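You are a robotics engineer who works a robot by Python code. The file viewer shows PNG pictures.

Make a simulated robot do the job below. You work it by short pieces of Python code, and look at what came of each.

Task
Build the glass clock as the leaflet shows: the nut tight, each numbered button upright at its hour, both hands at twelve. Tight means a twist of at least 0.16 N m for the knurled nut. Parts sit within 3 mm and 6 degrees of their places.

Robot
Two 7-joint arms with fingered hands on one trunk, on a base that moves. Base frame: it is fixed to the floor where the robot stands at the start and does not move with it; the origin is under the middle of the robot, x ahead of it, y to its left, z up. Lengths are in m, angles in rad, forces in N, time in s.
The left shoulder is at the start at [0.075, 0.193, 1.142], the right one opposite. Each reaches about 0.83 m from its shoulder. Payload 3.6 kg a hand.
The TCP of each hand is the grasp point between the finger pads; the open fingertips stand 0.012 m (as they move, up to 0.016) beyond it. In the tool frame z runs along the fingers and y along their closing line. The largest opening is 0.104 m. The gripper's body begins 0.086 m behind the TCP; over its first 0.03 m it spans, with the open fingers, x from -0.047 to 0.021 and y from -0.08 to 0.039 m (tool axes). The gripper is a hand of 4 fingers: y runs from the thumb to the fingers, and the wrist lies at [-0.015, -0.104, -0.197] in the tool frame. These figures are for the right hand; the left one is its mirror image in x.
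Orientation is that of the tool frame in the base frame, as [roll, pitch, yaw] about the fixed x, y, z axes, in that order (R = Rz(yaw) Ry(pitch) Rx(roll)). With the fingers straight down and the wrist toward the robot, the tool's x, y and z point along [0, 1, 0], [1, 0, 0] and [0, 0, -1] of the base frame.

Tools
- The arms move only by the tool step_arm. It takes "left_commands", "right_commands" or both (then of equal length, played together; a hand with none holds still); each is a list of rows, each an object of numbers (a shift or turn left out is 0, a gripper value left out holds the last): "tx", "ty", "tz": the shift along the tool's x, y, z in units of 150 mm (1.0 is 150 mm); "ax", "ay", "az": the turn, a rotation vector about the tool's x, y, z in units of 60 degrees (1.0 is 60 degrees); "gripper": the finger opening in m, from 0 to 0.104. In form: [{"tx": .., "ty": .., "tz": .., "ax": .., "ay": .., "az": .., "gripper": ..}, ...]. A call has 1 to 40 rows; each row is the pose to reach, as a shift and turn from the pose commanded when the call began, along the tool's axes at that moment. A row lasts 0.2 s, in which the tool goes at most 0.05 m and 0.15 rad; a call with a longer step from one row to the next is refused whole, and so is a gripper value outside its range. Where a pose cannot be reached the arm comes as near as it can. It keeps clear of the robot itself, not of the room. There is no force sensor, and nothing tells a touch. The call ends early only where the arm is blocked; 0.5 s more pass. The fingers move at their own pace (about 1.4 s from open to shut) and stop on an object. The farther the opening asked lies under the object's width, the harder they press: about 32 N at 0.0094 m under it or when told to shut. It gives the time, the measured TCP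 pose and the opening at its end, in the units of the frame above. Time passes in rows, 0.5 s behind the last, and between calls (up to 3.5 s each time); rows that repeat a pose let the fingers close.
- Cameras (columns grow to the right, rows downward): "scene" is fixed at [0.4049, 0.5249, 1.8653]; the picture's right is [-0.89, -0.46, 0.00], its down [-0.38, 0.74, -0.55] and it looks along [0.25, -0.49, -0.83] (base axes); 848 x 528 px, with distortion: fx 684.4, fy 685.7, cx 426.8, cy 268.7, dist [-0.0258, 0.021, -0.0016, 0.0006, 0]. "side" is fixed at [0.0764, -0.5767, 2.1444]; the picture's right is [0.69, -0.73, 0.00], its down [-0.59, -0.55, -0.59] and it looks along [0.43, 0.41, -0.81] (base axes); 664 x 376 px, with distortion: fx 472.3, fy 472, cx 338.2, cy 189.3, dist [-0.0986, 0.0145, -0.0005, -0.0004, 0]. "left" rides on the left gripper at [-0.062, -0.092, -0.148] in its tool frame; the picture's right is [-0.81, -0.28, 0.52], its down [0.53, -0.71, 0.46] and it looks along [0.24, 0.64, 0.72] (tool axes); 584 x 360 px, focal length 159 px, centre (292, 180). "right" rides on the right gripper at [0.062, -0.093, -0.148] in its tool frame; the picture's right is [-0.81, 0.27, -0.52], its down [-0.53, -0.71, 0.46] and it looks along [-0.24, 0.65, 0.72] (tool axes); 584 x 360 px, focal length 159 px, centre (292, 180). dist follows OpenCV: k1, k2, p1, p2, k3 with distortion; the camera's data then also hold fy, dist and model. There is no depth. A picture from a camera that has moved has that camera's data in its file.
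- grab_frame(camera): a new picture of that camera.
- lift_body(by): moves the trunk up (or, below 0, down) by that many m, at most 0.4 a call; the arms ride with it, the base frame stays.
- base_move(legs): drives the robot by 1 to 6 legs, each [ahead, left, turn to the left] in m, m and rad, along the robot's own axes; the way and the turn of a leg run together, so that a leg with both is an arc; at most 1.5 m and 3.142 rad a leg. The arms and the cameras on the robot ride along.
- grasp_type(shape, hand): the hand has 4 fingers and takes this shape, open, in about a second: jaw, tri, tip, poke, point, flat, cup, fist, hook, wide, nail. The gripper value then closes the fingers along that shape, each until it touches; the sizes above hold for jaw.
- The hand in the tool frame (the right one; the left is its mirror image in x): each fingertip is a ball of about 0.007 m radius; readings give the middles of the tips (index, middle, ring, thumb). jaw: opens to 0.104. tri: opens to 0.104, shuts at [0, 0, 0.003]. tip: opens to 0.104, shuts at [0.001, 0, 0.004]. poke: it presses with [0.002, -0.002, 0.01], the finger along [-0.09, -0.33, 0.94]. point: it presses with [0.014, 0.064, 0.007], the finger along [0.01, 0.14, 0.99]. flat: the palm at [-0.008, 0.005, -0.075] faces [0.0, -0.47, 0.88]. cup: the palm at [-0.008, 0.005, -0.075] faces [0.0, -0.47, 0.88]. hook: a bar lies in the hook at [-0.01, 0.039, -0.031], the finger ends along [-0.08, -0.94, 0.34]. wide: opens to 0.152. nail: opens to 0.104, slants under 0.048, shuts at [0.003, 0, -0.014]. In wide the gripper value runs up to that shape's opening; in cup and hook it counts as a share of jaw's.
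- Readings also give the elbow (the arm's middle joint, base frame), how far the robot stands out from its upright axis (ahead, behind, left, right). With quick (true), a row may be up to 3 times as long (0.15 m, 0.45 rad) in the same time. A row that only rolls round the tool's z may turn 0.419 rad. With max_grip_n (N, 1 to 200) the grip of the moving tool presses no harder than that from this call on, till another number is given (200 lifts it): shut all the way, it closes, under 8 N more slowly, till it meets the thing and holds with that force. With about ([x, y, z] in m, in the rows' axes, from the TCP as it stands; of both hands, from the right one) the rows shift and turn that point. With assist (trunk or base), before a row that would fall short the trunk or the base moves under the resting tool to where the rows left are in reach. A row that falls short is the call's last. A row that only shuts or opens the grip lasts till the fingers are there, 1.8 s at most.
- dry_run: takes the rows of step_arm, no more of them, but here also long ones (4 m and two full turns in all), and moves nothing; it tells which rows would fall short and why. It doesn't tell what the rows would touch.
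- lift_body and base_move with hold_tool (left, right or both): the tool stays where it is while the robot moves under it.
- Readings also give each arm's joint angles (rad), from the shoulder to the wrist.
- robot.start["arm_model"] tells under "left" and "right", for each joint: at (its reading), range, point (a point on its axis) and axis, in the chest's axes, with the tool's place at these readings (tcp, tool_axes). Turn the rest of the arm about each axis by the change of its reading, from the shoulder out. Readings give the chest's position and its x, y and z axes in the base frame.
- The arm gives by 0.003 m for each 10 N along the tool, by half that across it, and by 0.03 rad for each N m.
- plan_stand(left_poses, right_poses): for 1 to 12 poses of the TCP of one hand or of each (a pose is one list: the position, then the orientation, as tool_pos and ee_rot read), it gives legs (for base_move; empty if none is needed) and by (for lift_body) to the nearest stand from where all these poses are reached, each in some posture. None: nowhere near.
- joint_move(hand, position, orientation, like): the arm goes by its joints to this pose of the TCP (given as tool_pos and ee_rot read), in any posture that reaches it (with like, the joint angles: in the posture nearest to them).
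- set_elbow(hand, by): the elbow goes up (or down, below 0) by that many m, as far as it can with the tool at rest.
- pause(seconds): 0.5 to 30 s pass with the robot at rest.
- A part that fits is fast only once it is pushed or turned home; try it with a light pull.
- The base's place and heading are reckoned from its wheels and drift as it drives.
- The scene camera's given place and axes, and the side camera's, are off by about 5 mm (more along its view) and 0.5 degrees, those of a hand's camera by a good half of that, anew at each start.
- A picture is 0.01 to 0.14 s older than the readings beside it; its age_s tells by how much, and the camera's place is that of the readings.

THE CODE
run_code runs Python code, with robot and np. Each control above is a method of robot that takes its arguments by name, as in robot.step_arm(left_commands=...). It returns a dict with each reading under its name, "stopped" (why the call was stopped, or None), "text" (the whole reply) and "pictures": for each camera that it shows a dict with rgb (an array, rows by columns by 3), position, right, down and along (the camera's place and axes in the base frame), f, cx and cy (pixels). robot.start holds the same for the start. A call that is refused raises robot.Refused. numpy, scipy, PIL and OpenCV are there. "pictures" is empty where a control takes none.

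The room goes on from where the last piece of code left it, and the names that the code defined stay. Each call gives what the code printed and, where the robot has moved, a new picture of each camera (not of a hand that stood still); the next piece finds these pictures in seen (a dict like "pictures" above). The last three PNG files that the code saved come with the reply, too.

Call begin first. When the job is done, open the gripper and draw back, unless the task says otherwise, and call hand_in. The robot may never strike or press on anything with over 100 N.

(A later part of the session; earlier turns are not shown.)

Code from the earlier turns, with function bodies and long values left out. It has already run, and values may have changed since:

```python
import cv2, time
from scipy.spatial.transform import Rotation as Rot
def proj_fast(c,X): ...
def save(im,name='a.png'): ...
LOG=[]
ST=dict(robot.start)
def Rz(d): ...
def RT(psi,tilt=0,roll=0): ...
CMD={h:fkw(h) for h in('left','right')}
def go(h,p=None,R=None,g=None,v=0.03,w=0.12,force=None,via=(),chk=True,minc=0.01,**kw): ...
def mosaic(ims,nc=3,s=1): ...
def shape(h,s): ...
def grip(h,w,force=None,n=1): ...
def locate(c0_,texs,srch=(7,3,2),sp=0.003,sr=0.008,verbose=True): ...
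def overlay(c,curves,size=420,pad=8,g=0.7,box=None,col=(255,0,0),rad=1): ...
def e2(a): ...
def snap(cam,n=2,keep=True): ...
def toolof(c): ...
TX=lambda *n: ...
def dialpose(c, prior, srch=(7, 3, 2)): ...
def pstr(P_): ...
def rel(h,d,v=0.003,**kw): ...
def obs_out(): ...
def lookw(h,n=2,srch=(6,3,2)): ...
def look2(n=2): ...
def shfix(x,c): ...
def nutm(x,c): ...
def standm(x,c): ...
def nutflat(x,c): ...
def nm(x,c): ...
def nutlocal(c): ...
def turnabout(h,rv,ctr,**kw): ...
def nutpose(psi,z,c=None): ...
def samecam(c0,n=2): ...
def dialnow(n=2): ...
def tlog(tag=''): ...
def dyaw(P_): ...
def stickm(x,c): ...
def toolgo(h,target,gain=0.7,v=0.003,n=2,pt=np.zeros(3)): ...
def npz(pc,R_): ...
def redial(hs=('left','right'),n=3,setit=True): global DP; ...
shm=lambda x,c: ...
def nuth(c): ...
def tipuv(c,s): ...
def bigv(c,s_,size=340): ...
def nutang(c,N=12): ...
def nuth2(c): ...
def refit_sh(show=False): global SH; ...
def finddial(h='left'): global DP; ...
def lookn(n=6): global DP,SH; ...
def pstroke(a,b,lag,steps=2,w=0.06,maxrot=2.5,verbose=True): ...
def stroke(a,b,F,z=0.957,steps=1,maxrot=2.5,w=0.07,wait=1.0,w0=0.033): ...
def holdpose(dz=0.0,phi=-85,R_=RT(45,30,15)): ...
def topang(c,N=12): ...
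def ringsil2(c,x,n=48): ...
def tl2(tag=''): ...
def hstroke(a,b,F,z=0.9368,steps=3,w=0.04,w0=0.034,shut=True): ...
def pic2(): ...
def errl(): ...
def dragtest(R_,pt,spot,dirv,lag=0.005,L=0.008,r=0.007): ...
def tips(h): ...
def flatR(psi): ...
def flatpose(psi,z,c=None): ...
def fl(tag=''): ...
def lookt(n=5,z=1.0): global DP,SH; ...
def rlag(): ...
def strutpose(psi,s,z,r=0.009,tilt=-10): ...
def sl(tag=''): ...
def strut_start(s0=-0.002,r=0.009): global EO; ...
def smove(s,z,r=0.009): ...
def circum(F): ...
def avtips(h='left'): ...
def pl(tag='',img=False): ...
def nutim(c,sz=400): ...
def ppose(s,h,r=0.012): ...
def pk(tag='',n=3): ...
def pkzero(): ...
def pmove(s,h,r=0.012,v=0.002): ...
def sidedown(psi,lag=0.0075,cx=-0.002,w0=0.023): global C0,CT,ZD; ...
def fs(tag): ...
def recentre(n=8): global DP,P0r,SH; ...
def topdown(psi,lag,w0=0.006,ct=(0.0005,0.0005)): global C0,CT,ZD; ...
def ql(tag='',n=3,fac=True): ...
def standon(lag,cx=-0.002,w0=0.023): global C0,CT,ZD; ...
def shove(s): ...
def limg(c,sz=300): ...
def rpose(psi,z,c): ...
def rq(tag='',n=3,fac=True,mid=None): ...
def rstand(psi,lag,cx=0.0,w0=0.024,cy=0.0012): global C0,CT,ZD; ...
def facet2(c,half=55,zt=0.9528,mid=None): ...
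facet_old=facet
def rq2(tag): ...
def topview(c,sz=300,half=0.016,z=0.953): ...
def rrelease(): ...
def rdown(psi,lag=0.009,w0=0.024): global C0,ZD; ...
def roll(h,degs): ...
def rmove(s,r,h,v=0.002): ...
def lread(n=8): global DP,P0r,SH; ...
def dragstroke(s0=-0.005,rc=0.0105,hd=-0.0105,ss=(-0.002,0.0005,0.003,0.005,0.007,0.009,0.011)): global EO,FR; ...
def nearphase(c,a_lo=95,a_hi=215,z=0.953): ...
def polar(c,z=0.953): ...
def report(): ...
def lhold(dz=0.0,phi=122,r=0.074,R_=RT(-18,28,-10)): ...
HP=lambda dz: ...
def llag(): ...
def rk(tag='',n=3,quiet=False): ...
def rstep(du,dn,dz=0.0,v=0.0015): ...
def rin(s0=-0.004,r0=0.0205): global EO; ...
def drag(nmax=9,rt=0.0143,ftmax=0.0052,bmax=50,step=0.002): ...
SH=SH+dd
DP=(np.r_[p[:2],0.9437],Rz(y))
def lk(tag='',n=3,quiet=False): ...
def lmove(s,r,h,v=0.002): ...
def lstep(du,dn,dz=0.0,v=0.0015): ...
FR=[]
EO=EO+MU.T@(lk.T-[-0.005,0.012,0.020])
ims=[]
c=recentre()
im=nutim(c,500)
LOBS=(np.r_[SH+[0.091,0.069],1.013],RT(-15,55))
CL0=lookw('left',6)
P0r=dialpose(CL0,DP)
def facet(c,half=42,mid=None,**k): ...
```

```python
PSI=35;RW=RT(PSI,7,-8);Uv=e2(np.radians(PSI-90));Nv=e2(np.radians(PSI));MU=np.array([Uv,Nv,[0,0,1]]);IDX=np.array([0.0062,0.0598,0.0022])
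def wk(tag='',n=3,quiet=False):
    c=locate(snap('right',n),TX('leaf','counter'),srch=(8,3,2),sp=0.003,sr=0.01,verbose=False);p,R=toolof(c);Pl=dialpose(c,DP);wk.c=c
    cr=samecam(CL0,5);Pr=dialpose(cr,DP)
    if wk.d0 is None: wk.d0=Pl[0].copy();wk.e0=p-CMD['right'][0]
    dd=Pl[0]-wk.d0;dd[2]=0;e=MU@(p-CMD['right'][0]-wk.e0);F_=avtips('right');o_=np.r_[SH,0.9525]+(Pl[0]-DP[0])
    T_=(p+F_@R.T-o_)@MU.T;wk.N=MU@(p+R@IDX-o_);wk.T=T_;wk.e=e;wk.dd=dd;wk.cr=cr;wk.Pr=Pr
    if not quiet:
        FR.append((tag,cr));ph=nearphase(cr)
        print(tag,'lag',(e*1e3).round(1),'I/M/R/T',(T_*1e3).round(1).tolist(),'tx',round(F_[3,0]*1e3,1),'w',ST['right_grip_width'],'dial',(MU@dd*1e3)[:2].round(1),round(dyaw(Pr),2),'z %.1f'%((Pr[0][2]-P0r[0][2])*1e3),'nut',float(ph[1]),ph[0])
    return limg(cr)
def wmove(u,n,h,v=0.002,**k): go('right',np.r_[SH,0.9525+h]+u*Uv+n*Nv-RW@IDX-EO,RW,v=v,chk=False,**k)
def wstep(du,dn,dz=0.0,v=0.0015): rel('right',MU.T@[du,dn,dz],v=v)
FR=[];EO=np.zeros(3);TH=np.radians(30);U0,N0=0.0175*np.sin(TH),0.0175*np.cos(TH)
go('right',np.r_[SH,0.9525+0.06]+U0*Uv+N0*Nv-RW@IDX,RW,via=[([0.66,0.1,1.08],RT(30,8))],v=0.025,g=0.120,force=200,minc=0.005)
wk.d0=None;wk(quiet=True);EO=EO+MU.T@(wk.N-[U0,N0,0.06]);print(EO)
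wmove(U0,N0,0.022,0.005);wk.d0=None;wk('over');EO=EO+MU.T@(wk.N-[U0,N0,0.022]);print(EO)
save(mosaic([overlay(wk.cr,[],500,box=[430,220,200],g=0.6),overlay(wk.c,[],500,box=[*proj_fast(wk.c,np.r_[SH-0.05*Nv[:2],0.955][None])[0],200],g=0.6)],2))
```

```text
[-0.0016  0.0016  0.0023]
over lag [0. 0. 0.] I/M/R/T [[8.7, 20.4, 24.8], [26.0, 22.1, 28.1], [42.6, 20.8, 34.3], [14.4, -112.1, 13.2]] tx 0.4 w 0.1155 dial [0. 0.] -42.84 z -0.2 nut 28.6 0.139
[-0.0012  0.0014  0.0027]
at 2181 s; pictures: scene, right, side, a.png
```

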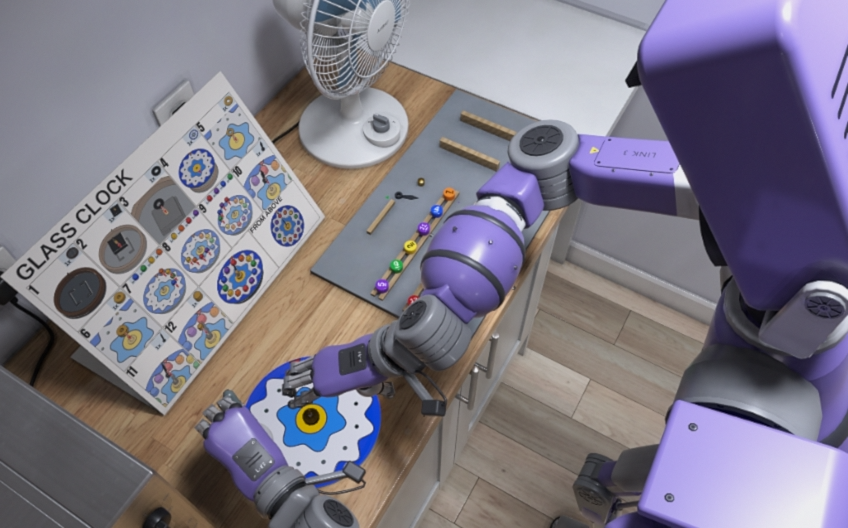

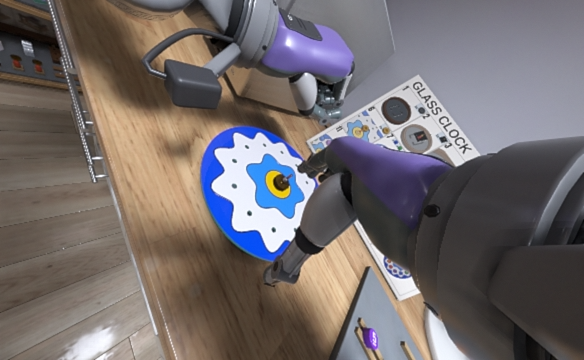

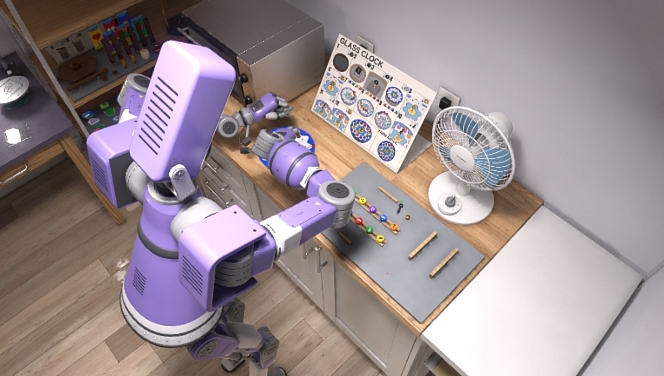

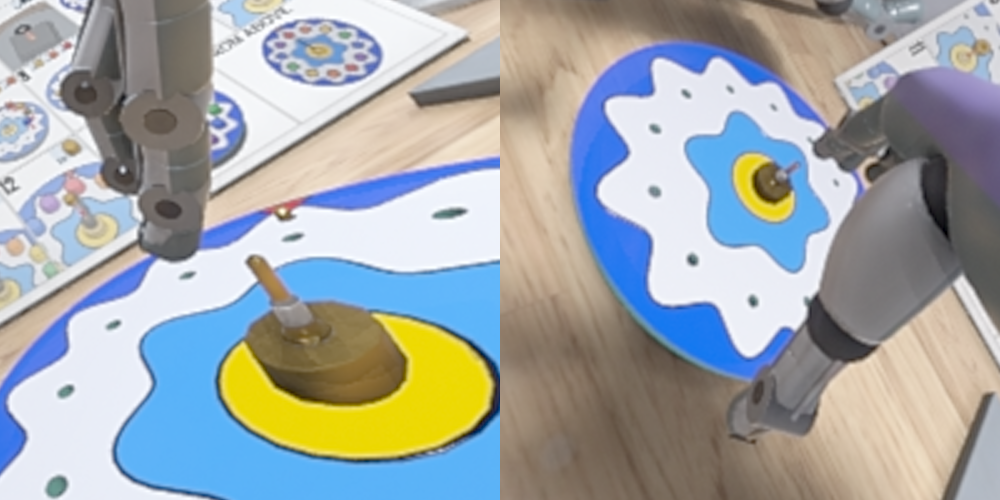

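```python
RW=RT(PSI,4.5,-6)
wmove(U0,N0,0.008,0.003);wk.d0=None;wk('over');EO=EO+MU.T@(wk.N-[U0,N0,0.008])
wmove(U0,N0,-0.002,0.002);wk.d0=None;ims=[wk('low')]
grip('right',0.092,force=8,n=6);ims.append(wk('F8'))
save(mosaic([overlay(wk.cr,[],500,box=[440,230,120],g=0.6),overlay(wk.c,[],500,box=[*proj_fast(wk.c,np.r_[SH-0.05*Nv[:2],0.955][None])[0],200],g=0.6)],2))
```

```text
over lag [0. 0. 0.] I/M/R/T [[8.7, 19.9, 9.6], [26.1, 21.7, 12.3], [42.9, 20.7, 18.0], [14.2, -113.0, 3.4]] tx 0.4 w 0.1155 dial [0. 0.] -42.77 z -0.2 nut 28.5 0.121
low lag [0. 0. 0.] I/M/R/T [[9.7, 21.2, 0.5], [26.6, 22.4, 2.3], [43.4, 21.4, 8.0], [14.6, -112.3, -6.5]] tx 0.4 w 0.1155 dial [0. 0.] -42.88 z -0.3 nut 0.9 0.134
F8 lag [ 2.4 -0.1  3.8] I/M/R/T [[16.8, 5.9, -0.8], [30.1, 8.0, 0.9], [45.4, 1.6, 5.9], [18.1, -99.5, -8.9]] tx 0.1 w 0.0908 dial [-0.6  0.1] -42.17 z 0.0 nut 0.1 0.108
at 2186 s; pictures: scene, right, side, a.png
```

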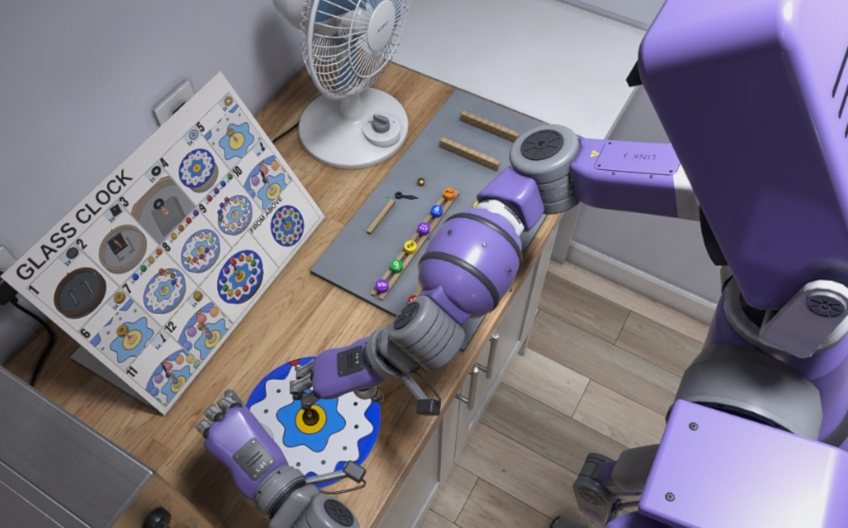

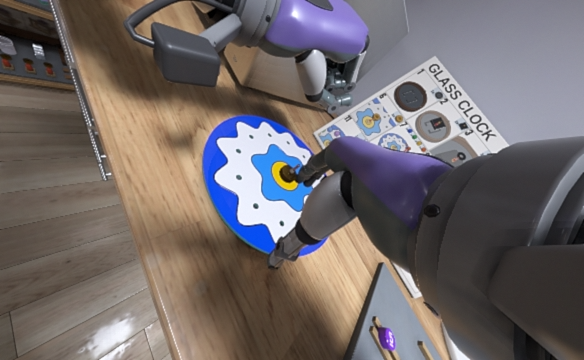

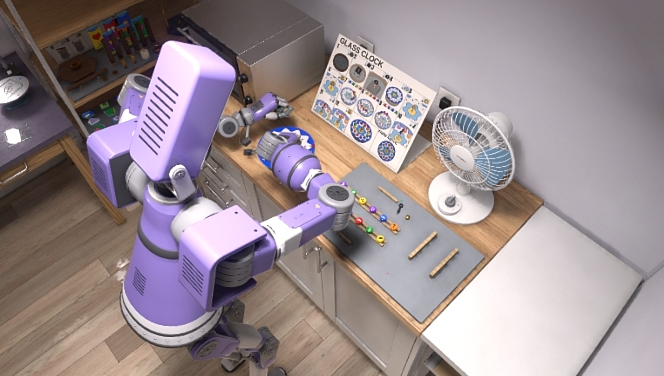

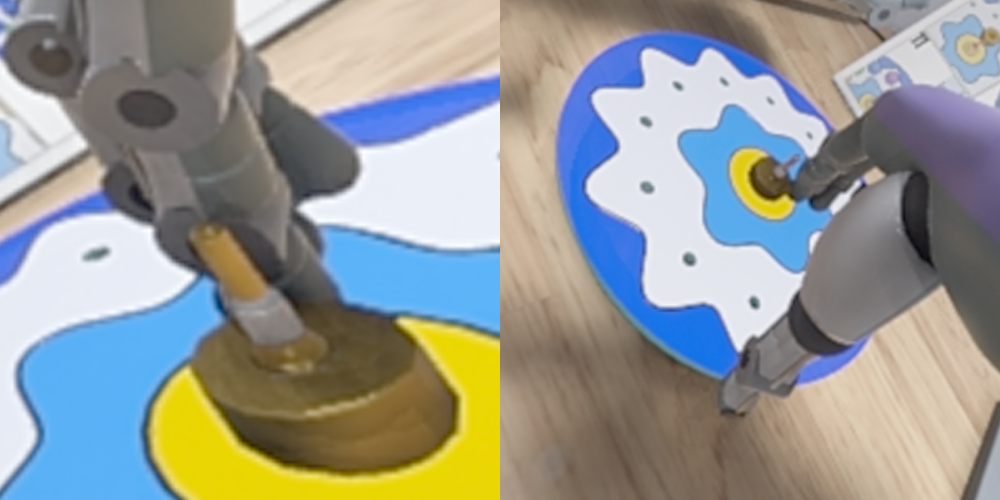

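```python
def wopen():
    grip('right',0.116,force=8,n=2);wstep(0,0,0.005,v=0.002)
def wplace(u,h=-0.0005):
    global EO
    n=np.sqrt(0.0176**2-u*u)+0.0013
    wmove(u,n,0.005);wk.d0=None;wk(quiet=True);EO=EO+MU.T@(wk.N-[u,n,0.005])
    wmove(u,n,h);wk.d0=None;return wk('placed')
def wramp(Fs=(6,14,22,32)):
    ims=[]
    for F in Fs:
        grip('right',0.090,force=F,n=6 if F==Fs[0] else 3);ims.append(wk('F%d'%F))
        if wk.T[0,0]>0.0135 or wk.T[0,2]>0.004: print('slipped');break
    return ims
wopen();FR=[];ims=[wplace(0.0055)]+wramp()
save(mosaic(ims,3))
```

```text
placed lag [0. 0. 0.] I/M/R/T [[5.8, 21.5, 4.4], [22.7, 21.8, 4.7], [38.6, 22.3, 10.5], [11.1, -107.7, -4.9]] tx 0.3 w 0.114 dial [0. 0.] -42.2 z 0.3 nut 28.9 0.142
F6 lag [-0.4  0.3  4.5] I/M/R/T [[8.0, 15.9, 3.1], [24.1, 12.9, 3.3], [39.8, 9.3, 10.0], [13.6, -99.7, -1.9]] tx -1.4 w 0.0993 dial [-1.2 -0.9] -39.46 z -0.2 nut 26.9 0.115
F14 lag [-2.1  1.1  6.4] I/M/R/T [[3.9, 17.0, 5.3], [21.4, 15.4, 5.0], [38.2, 15.5, 11.3], [9.7, -90.1, -1.9]] tx 0.2 w 0.089 dial [-0.3 -4.3] -42.67 z -4.0 nut 11.3 0.154
slipped
at 2201 s; pictures: scene, right, side, a.png
```

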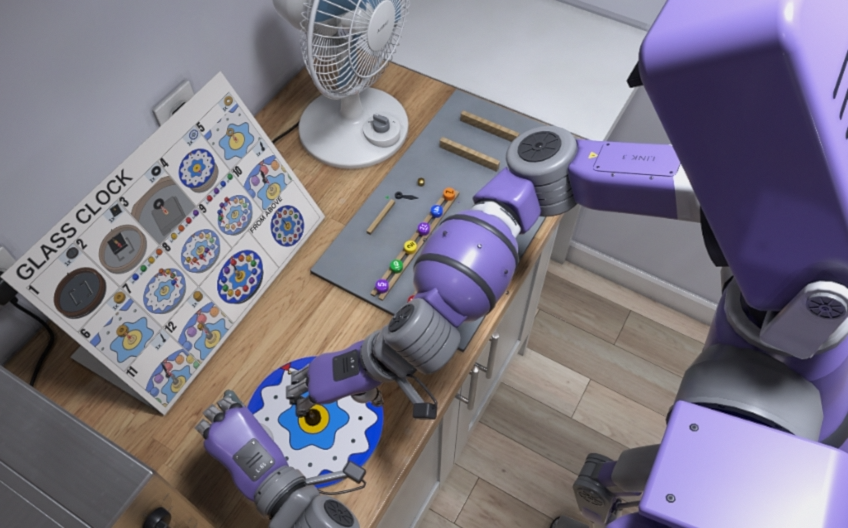

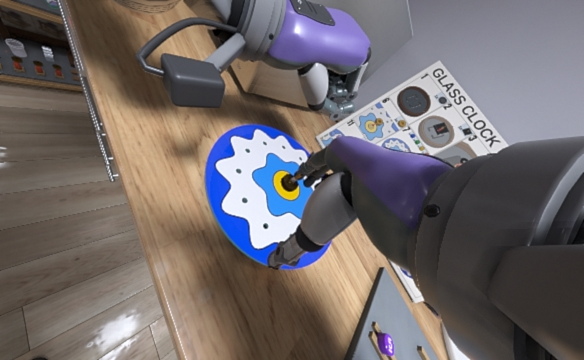

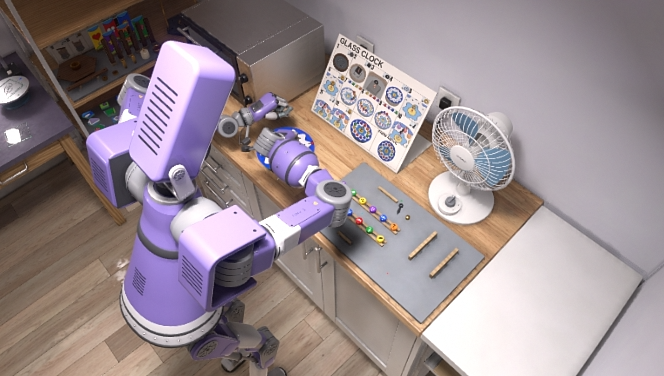

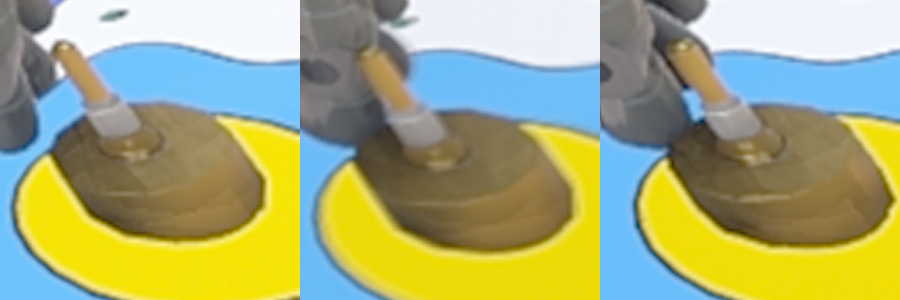

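```python
print(pstr(wk.Pr))
grip('right',0.090,force=3,n=1)
wstep(0,0,0.008,v=0.001);wk('up');print(pstr(wk.Pr))
grip('right',0.104,force=3,n=2);wstep(0,0,0.012,v=0.002);wk('up');print(pstr(wk.Pr))
wstep(0,0,0.035,v=0.006)
c=lread();print(redial(('right',),setit=False),np.linalg.norm(DP[0][:2]-[0.745,0.309]))
save(limg(c,500))
```

```text
[0.7097 0.2776 0.9391] yaw -42.67 tilt [-0.45  0.06]
Traceback (most recent call last):
  File "code249", line 3, in <module>
    wstep(0,0,0.008,v=0.001);wk('up');print(pstr(wk.Pr))
                             ~~^^^^^^
  File "code246", line 6, in wk
    dd=Pl[0]-wk.d0;dd[2]=0;e=MU@(p-CMD['right'][0]-wk.e0);F_=avtips('right');o_=np.r_[SH,0.9525]+(Pl[0]-DP[0])
       ~~^^^
TypeError: 'NoneType' object is not subscriptable
at 2204 s; pictures: scene, side
```

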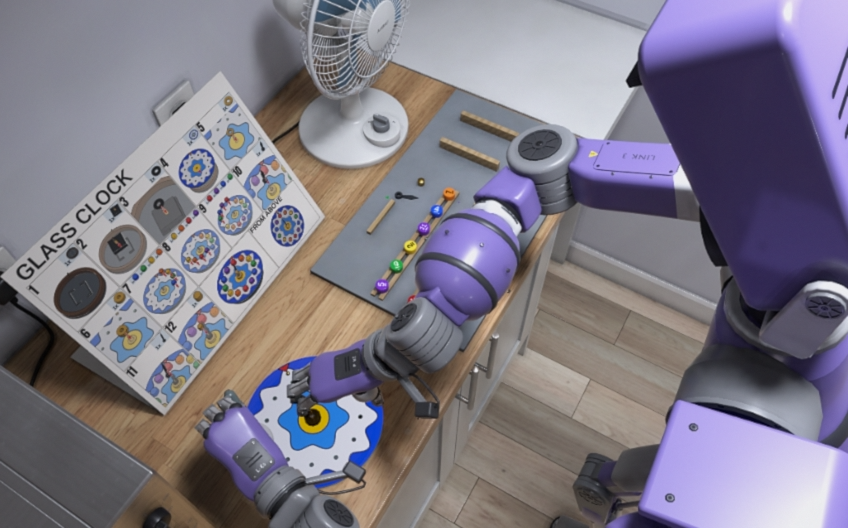

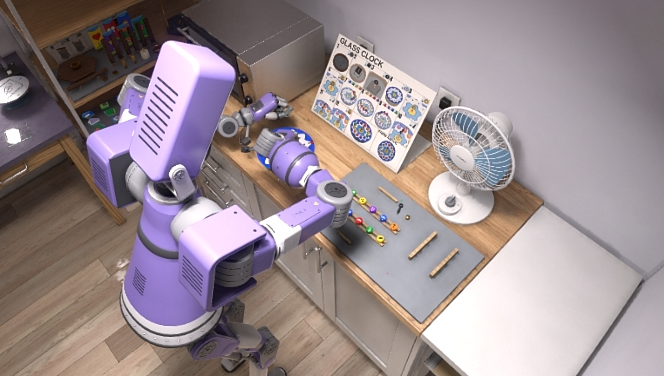

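```python
cl=snap('left',3);cr=snap('right',3)
save(np.vstack([cv2.resize(cl['rgb'],None,fx=1.6,fy=1.6,interpolation=cv2.INTER_CUBIC),cv2.resize(cr['rgb'],None,fx=1.6,fy=1.6,interpolation=cv2.INTER_CUBIC)]))
print(ST['right_grip_width'],avtips('right'))
```

```text
0.0891 [[ 0.006   0.0535  0.0036]
 [-0.011   0.0522  0.0044]
 [-0.0283  0.0528 -0.0002]
 [ 0.0008 -0.0525  0.0032]]
at 2204 s; pictures: a.png
```

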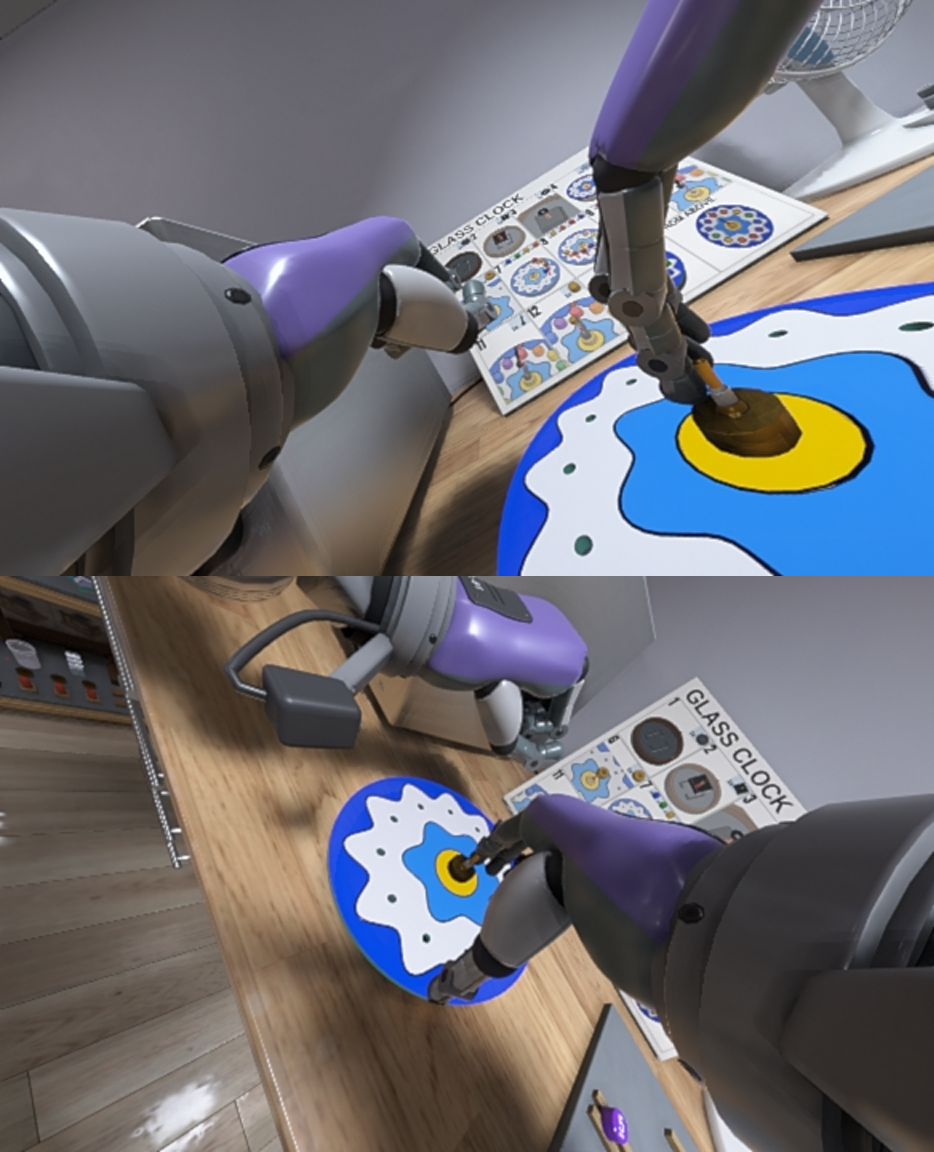

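```python
wstep(0,0.002,0.012,v=0.002);wstep(0,0,0.04,v=0.006)
old=DP;finddial('right');p,y=redial(('left','right'),setit=False)
SH=SH+(p[:2]-old[0][:2]);DP=(np.r_[p[:2],0.9437],Rz(y));print(SH,pstr(DP),np.linalg.norm(DP[0][:2]-[0.745,0.309]))
CL0=lookw('left',6);P0r=dialpose(CL0,DP);c=lread();save(limg(c,500))
```

```text
[0.7033 0.2793] 19.559602737426758 -42.55530905938607 0
left True [0.7071 0.2775 0.9414] yaw -42.75 tilt [0.47 0.78]
right True [0.7033 0.2789 0.9438] yaw -29.96 tilt [0.01 0.11]
[0.7044 0.2778] [0.7052 0.2782 0.9437] yaw -36.35 tilt [ 0. -0.] 0.05034573276345203
moved [ 0.7 -0.6] yaw -32.47 bottom rel 6.0 0.087 far edge 25.5 0.301 top 0.062 9.1
at 2207 s; pictures: scene, right, side, a.png
```

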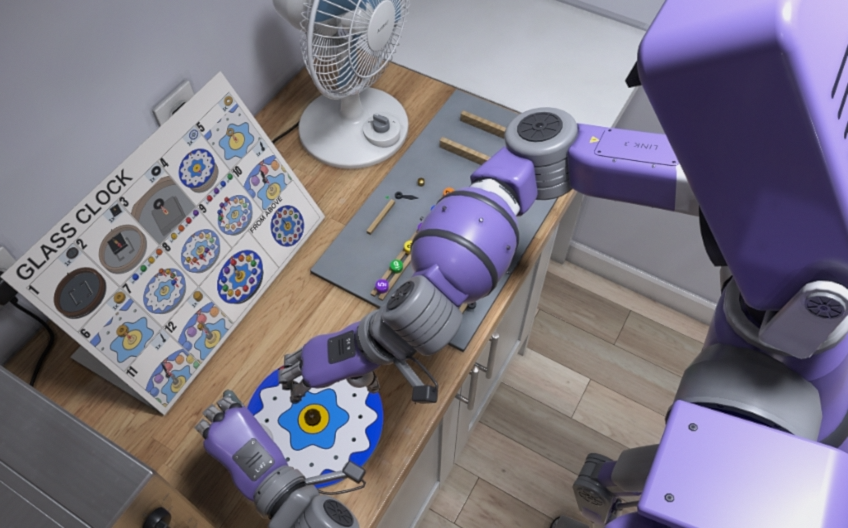

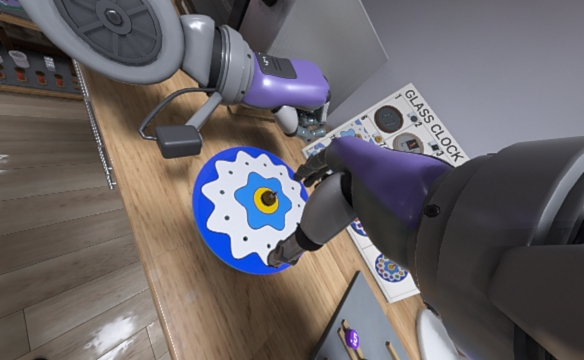

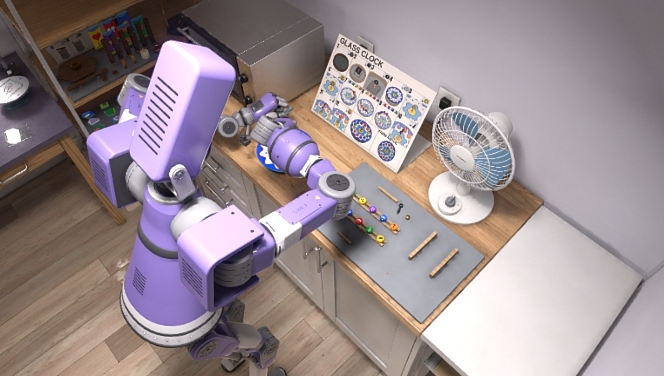

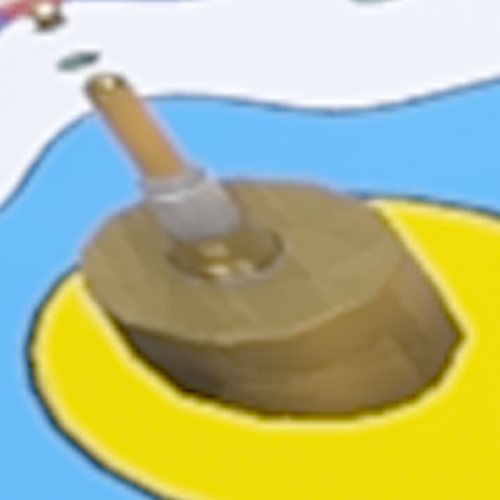

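```python
def setdial(p,y):
    global DP,SH
    DP=(np.r_[p[:2],0.9437],Rz(y));SH=DP[0][:2]+[-0.0007,-0.0004]
setdial([0.7033,0.2789],-30);p,y=redial(('left','right'),setit=False);setdial(p,y)
CL0=lookw('left',6);P0r=dialpose(CL0,DP);c=lread();setdial(DP[0],dyaw(DP))
go('right',np.r_[SH+[-0.02,-0.03],1.02],RT(35,19),v=0.012,chk=False)
shape('right','poke');robot.pause(seconds=1.0)
PSI=35;TL=19;Uv=e2(np.radians(PSI-90));Nv=e2(np.radians(PSI));MU=np.array([Uv,Nv,[0,0,1]]);BALL=np.array([0.0022,0.0005,0.003]);EO=np.zeros(3)
rmove(0.034,0.0,0.015,0.006);rk.d0=None;rk('free');EO=EO+MU.T@(rk.T-[0.034,0.0,0.015])
rmove(0.034,0.001,0.002);rk.d0=None;rk('free')
for k in range(3):
    rstep(0,0.0006,-0.004);rk('down')
for k in range(8):
    rstep(0,0.002);rk('push')
```

```text
left True [0.7055 0.2789 0.943 ] yaw -29.92 tilt [-0.    0.41]
right True [0.7037 0.2792 0.9427] yaw -29.52 tilt [ 0.36 -0.86]
moved [0.6 0. ] yaw -29.97 bottom rel 3.7 0.096 far edge 24.3 0.324 top 0.065 7.6
free lag [0. 0. 0.] tang 0.0 rad 0.0 ball r 34.4 beta 90 h 17.3 in tool [2.9 0.  3.3] dial [0. 0.] -29.38
free lag [0. 0. 0.] tang 0.0 rad 0.0 ball r 33.8 beta 87 h 2.5 in tool [2.9 0.  3.3] dial [0. 0.] -29.36
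down lag [-0.3 -0.2  1.3] tang -0.2 rad -0.3 ball r 33.5 beta 87 h -0.2 in tool [2.9 0.  3.3] dial [-0.   0.1] -29.4
down lag [-0.3 -0.6  4.7] tang -0.5 rad -0.3 ball r 33.7 beta 85 h -1.3 in tool [2.8 0.5 4. ] dial [0.  0.1] -29.4
down lag [-0.2 -0.7  8.7] tang -0.7 rad -0.3 ball r 33.8 beta 84 h -1.5 in tool [2.8 0.5 4. ] dial [-0. -0.] -29.45
push lag [-0.  -1.9  8.7] tang -1.8 rad -0.3 ball r 34.0 beta 83 h -1.0 in tool [2.8 0.5 4. ] dial [0.  0.3] -29.38
push lag [ 0.3 -0.5  9.3] tang -0.6 rad 0.3 ball r 34.9 beta 82 h 0.5 in tool [ 2.4 -1.9  1.7] dial [ 0.  -0.1] -29.35
push lag [-0.4 -2.6  8.8] tang -2.5 rad -0.9 ball r 35.5 beta 80 h -0.3 in tool [ 1.3 -0.6  2.6] dial [-0.1  0. ] -29.34
push lag [ 0.1 -1.5  9.3] tang -1.5 rad -0.2 ball r 34.0 beta 77 h -0.1 in tool [ 3.7 -1.9  2.2] dial [ 0.1 -0.1] -29.48
push lag [ 0.2 -3.4  9.3] tang -3.3 rad -0.5 ball r 34.5 beta 78 h -0.7 in tool [ 3.  -3.1  2.4] dial [ 0.1 -0.1] -29.49
push lag [ 0.4 -0.1  8.9] tang -0.3 rad 0.3 ball r 40.7 beta 63 h -0.6 in tool [0.8 2.8 3.6] dial [-0.1 -0.1] -29.43
push lag [ 0.7 -0.   9. ] tang -0.4 rad 0.6 ball r 40.0 beta 63 h -0.2 in tool [1.7 0.9 2.6] dial [-0.  -0.1] -29.45
push lag [1.5 1.5 9.2] tang 0.5 rad 2.0 ball r 40.1 beta 61 h -0.7 in tool [ 3.1 -1.5  2.2] dial [ 0.  -0.4] -29.48
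at 2225 s; pictures: scene, right, side
```

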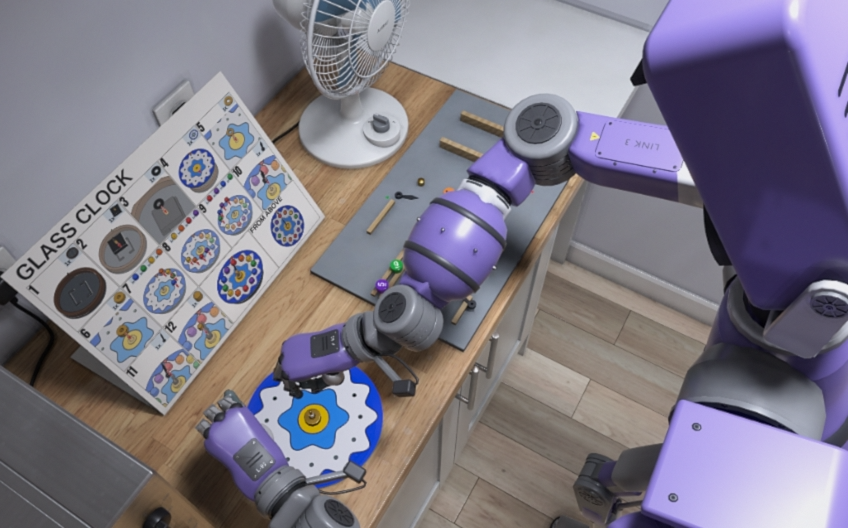

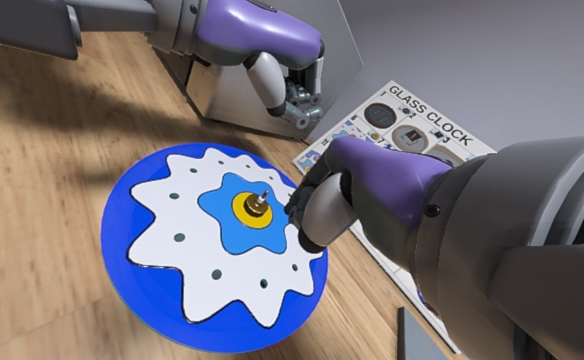

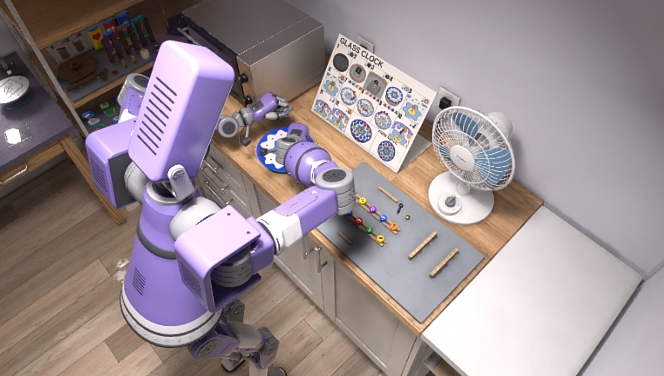

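```python
rstep(0,0,0.014,v=0.002);rstep(0,0,0.04,v=0.008)
last=None
for tag,l in LOG:
    if 't' not in l or l['t']>480: continue
    row=[]
    for h in('left','right'):
        if h+'_ee_rot' in l:
            R=Rot.from_euler('xyz',l[h+'_ee_rot']).as_matrix()
            if R[2,2]>-0.75 and l[h+'_tool_pos'][2]<1.0: row.append((h,np.round(l[h+'_tool_pos'],3).tolist(),'z',R[:,2].round(2).tolist(),'y',R[:,1].round(2).tolist(),l[h+'_grip_width'],l.get(h+'_shape'),np.round(l[h+'_joint angles'],1).tolist()))
    if row and (last is None or l['t']-last>4): print(l['t'],l.get('robot x, y, heading'),row);last=l['t']
```

```text
Traceback (most recent call last):
  File "code253", line 3, in <module>
    for tag,l in LOG:
        ^^^^^
ValueError: too many values to unpack (expected 2)
at 2228 s; pictures: scene, right, side
```

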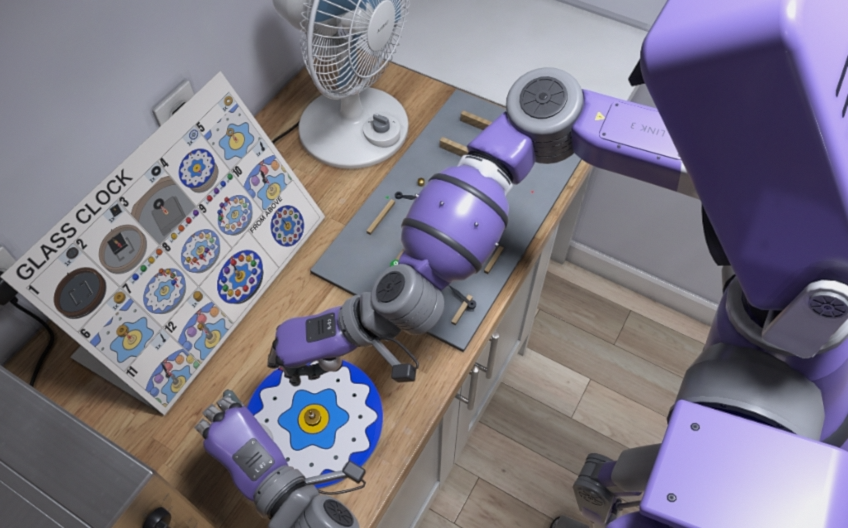

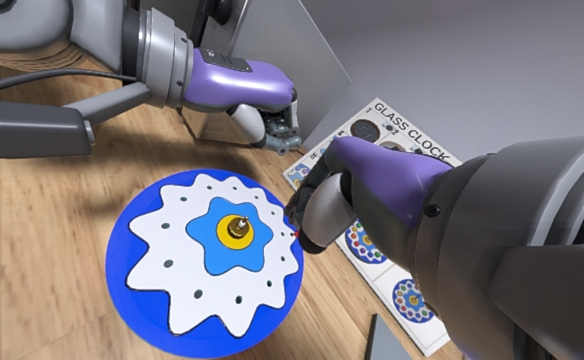

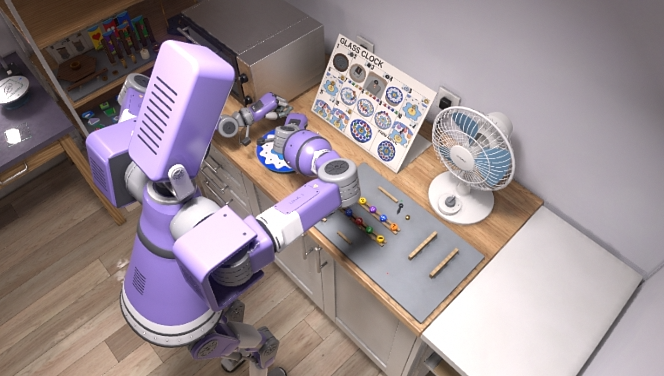

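```python
last=None;lastw={}
for ent in LOG:
    l=ent[1] if isinstance(ent,tuple) and len(ent)>=2 and isinstance(ent[1],dict) else ent if isinstance(ent,dict) else None
    if l is None or 't' not in l or l['t']>470: continue
    if last is not None and l['t']-last<7: continue
    row=[]
    for h in('left','right'):
        if h+'_ee_rot' in l and l[h+'_tool_pos'][2]<1.02:
            R=Rot.from_euler('xyz',l[h+'_ee_rot']).as_matrix()
            row.append((h[0],np.round(l[h+'_tool_pos'],3).tolist(),'z',R[:,2].round(1).tolist(),'y',R[:,1].round(1).tolist(),l[h+'_grip_width'],l.get(h+'_shape')))
    if row: print(l['t'],row);last=l['t']
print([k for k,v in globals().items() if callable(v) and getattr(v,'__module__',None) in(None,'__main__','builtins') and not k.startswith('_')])
```

```text
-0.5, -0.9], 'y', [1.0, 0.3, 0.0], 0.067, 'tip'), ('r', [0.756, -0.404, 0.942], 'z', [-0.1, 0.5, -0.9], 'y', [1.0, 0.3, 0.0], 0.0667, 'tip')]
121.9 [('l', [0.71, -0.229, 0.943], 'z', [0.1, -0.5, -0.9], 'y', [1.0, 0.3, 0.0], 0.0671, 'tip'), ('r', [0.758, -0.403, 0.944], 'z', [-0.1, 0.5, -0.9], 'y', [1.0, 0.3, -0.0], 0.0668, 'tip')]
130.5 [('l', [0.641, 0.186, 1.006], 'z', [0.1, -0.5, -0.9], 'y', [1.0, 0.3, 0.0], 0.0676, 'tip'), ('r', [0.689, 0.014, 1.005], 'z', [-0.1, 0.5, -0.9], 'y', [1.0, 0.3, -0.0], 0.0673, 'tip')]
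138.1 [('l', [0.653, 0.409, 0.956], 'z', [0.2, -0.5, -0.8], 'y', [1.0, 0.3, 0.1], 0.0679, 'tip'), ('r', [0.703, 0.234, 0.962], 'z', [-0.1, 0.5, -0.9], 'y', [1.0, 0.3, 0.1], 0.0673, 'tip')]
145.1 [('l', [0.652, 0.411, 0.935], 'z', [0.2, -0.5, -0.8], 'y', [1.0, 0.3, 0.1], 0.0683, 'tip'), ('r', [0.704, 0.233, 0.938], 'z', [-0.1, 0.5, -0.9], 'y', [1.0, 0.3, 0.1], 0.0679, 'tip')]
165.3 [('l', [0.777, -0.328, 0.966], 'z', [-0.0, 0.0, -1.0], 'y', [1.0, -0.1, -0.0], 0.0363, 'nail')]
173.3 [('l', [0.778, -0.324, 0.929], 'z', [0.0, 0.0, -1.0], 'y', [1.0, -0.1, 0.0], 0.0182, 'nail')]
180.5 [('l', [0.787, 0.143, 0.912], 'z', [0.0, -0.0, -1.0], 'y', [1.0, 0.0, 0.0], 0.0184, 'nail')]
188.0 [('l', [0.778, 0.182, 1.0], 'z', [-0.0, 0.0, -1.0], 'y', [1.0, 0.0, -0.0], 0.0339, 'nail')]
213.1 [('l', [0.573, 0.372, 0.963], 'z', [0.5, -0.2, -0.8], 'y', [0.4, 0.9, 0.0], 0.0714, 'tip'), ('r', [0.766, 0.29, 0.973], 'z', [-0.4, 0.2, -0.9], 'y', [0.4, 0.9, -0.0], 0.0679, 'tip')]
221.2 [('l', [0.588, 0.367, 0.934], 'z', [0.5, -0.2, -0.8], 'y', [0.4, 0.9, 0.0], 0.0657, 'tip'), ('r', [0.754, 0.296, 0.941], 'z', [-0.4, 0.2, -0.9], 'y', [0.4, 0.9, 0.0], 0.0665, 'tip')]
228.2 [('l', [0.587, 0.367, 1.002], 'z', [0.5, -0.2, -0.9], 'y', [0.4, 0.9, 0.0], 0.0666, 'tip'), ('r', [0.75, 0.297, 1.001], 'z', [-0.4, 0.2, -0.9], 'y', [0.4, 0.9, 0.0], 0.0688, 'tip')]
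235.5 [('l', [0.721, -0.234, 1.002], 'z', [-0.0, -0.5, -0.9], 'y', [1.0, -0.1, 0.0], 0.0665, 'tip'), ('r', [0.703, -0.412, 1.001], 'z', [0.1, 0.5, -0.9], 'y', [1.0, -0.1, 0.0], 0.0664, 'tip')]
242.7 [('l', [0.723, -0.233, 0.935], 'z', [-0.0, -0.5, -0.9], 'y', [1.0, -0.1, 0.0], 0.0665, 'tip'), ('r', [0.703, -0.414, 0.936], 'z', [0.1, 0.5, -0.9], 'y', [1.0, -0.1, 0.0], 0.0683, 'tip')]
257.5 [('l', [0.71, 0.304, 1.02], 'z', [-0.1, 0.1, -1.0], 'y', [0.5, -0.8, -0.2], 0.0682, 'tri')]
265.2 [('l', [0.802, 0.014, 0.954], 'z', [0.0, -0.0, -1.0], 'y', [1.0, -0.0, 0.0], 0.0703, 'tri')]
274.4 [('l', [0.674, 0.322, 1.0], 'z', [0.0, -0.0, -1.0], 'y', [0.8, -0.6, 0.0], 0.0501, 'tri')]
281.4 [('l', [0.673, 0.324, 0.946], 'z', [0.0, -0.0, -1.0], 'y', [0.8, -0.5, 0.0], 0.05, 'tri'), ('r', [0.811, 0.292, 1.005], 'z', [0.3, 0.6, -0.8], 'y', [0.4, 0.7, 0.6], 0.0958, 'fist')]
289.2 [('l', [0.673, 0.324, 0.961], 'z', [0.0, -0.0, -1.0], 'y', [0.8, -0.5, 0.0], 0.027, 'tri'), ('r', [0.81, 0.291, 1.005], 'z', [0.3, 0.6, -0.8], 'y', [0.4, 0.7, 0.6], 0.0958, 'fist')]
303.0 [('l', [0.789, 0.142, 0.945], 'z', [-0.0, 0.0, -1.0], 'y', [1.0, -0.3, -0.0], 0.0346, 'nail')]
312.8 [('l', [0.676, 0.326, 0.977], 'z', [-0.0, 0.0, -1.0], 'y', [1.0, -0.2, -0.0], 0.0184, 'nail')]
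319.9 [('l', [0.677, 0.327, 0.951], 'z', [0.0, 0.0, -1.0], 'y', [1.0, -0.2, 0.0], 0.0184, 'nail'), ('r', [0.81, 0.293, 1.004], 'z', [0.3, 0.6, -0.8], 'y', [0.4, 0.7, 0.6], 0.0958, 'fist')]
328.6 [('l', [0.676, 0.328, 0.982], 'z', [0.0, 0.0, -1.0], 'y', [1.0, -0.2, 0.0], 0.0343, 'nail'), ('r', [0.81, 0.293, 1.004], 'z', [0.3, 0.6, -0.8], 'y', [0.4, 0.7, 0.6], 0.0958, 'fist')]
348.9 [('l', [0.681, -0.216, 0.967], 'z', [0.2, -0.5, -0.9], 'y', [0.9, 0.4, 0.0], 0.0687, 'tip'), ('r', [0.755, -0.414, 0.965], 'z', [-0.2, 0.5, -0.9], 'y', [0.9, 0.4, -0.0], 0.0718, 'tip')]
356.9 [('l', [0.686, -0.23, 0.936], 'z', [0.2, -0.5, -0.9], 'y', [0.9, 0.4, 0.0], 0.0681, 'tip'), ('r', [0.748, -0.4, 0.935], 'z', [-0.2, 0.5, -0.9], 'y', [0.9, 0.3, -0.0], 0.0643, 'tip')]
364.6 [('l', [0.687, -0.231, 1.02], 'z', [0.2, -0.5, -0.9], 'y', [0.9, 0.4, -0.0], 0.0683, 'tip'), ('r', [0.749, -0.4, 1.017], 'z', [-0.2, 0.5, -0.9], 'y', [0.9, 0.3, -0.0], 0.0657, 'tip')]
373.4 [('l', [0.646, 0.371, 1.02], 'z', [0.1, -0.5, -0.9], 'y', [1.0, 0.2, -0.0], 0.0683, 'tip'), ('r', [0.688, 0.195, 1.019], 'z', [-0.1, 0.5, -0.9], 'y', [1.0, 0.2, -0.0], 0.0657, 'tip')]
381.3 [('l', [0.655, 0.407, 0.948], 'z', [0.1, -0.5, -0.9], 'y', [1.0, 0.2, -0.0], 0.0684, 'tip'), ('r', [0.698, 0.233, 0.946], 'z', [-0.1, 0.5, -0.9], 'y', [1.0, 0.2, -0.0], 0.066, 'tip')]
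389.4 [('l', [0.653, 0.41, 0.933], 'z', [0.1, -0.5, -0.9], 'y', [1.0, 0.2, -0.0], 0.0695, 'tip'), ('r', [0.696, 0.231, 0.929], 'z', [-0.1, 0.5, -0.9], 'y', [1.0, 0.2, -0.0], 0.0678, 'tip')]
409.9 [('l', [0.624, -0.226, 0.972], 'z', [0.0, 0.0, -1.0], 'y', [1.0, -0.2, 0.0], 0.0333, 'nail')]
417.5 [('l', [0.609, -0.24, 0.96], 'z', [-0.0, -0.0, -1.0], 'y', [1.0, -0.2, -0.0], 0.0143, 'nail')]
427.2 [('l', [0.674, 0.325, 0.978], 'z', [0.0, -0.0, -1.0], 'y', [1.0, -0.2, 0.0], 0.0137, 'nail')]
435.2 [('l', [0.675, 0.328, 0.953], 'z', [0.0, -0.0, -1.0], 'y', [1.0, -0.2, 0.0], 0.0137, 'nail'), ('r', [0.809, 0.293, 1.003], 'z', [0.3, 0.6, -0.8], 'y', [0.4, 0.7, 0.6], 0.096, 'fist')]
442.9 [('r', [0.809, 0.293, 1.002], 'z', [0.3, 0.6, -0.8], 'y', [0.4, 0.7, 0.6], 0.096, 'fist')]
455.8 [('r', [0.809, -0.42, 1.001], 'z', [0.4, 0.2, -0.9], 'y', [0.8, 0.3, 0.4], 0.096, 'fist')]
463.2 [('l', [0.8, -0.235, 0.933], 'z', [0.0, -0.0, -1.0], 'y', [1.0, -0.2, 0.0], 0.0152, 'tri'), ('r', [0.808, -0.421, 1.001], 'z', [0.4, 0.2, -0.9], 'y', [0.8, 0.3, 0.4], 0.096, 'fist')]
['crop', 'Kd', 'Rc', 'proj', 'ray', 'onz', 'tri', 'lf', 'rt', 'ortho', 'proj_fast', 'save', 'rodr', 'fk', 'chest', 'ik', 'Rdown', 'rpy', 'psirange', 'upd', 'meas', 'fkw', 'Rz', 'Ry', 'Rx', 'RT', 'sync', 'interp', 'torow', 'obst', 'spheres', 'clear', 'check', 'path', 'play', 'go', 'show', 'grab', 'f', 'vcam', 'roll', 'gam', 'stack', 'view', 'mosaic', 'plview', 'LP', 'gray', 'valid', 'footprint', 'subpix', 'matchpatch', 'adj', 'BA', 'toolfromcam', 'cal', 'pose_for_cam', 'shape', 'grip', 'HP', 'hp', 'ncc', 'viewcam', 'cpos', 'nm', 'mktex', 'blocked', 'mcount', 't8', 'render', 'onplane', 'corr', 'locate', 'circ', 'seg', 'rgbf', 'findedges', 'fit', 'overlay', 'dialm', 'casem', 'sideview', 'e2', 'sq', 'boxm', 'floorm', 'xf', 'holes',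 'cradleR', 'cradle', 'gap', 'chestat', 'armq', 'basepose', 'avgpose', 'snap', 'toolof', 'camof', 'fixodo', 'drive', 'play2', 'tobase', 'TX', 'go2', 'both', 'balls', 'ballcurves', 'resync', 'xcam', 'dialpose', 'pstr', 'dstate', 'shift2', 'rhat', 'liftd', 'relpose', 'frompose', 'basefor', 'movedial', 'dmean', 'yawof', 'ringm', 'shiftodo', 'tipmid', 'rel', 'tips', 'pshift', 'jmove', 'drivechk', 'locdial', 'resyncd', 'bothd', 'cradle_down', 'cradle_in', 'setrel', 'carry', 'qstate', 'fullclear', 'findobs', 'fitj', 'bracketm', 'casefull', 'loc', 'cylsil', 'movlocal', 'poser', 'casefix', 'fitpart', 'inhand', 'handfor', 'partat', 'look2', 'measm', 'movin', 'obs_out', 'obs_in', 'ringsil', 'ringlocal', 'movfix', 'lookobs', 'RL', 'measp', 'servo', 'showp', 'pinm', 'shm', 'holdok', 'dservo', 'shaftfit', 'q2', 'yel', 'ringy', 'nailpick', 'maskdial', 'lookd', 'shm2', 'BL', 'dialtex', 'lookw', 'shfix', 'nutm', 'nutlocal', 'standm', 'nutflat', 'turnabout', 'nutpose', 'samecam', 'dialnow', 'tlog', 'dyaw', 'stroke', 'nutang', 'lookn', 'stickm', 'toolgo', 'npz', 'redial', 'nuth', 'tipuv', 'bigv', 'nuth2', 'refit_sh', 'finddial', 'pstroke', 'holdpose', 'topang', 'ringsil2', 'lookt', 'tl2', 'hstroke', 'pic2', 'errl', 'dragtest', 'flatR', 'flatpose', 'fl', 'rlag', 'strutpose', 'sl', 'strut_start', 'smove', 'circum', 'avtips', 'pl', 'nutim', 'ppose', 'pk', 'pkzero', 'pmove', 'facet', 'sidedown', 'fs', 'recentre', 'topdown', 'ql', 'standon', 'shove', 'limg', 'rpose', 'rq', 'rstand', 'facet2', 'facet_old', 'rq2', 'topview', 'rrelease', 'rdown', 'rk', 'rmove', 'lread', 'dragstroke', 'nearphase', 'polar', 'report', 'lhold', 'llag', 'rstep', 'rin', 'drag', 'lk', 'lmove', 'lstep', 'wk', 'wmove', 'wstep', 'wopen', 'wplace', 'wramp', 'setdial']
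at 2228 s; pictures: none, as the robot has not moved
```

```python
go('right',[0.64,0.16,1.07],RT(35,5),via=[(CMD['right'][0]+[0,0,0.04],None)],v=0.02,minc=0.005)
TIPS={}
for s,ws in [('flat',[0.104,0.07,0.04]),('cup',[0.104,0.08,0.06,0.04]),('hook',[0.104]),('wide',[0.152,0.14])]:
    shape('right',s)
    for w in ws:
        try:
            grip('right',w,force=200,n=8);F_=avtips('right');TIPS[s,w]=F_
            print(s,w,ST['right_grip_width'],(F_*1e3).round(0).tolist(),'d01 %.1f d12 %.1f'%(np.linalg.norm(F_[0]-F_[1])*1e3,np.linalg.norm(F_[2]-F_[1])*1e3))
        except Exception as e: print(s,w,e)
```

```text
flat 0.104 0.0 [[12.0, 94.0, -21.0], [-11.0, 105.0, -19.0], [-32.0, 96.0, -23.0], [41.0, 56.0, -47.0]] d01 25.9 d12 22.8
flat 0.07 0.0 [[12.0, 94.0, -21.0], [-11.0, 105.0, -19.0], [-32.0, 96.0, -23.0], [41.0, 57.0, -47.0]] d01 25.9 d12 22.8
flat 0.04 0.0 [[12.0, 94.0, -21.0], [-11.0, 105.0, -19.0], [-32.0, 96.0, -23.0], [41.0, 57.0, -47.0]] d01 25.9 d12 22.8
cup 0.104 0.0597 [[19.0, 99.0, -28.0], [-10.0, 109.0, -23.0], [-36.0, 101.0, -28.0], [54.0, 40.0, -34.0]] d01 31.4 d12 28.2
cup 0.08 0.0441 [[18.0, 93.0, -21.0], [-10.0, 103.0, -17.0], [-37.0, 94.0, -22.0], [54.0, 40.0, -35.0]] d01 30.0 d12 28.9
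cup 0.06 0.0336 [[19.0, 87.0, -16.0], [-10.0, 96.0, -10.0], [-36.0, 88.0, -15.0], [54.0, 40.0, -35.0]] d01 31.0 d12 27.4
cup 0.04 0.0229 [[16.0, 80.0, -11.0], [-9.0, 89.0, -4.0], [-35.0, 81.0, -11.0], [54.0, 40.0, -35.0]] d01 27.0 d12 28.0
hook 0.104 0.04 [[7.0, 34.0, -18.0], [-10.0, 37.0, -9.0], [-28.0, 31.0, -16.0], [49.0, 48.0, -42.0]] d01 18.7 d12 20.5
wide 0.152 0.1519 [[6.0, 82.0, -14.0], [-11.0, 83.0, -14.0], [-28.0, 85.0, -17.0], [0.0, -84.0, -15.0]] d01 17.0 d12 17.3
wide 0.14 0.1394 [[6.0, 77.0, -8.0], [-11.0, 77.0, -8.0], [-28.0, 78.0, -12.0], [0.0, -79.0, -10.0]] d01 16.4 d12 17.9
at 2265 s; pictures: scene, right, side
```

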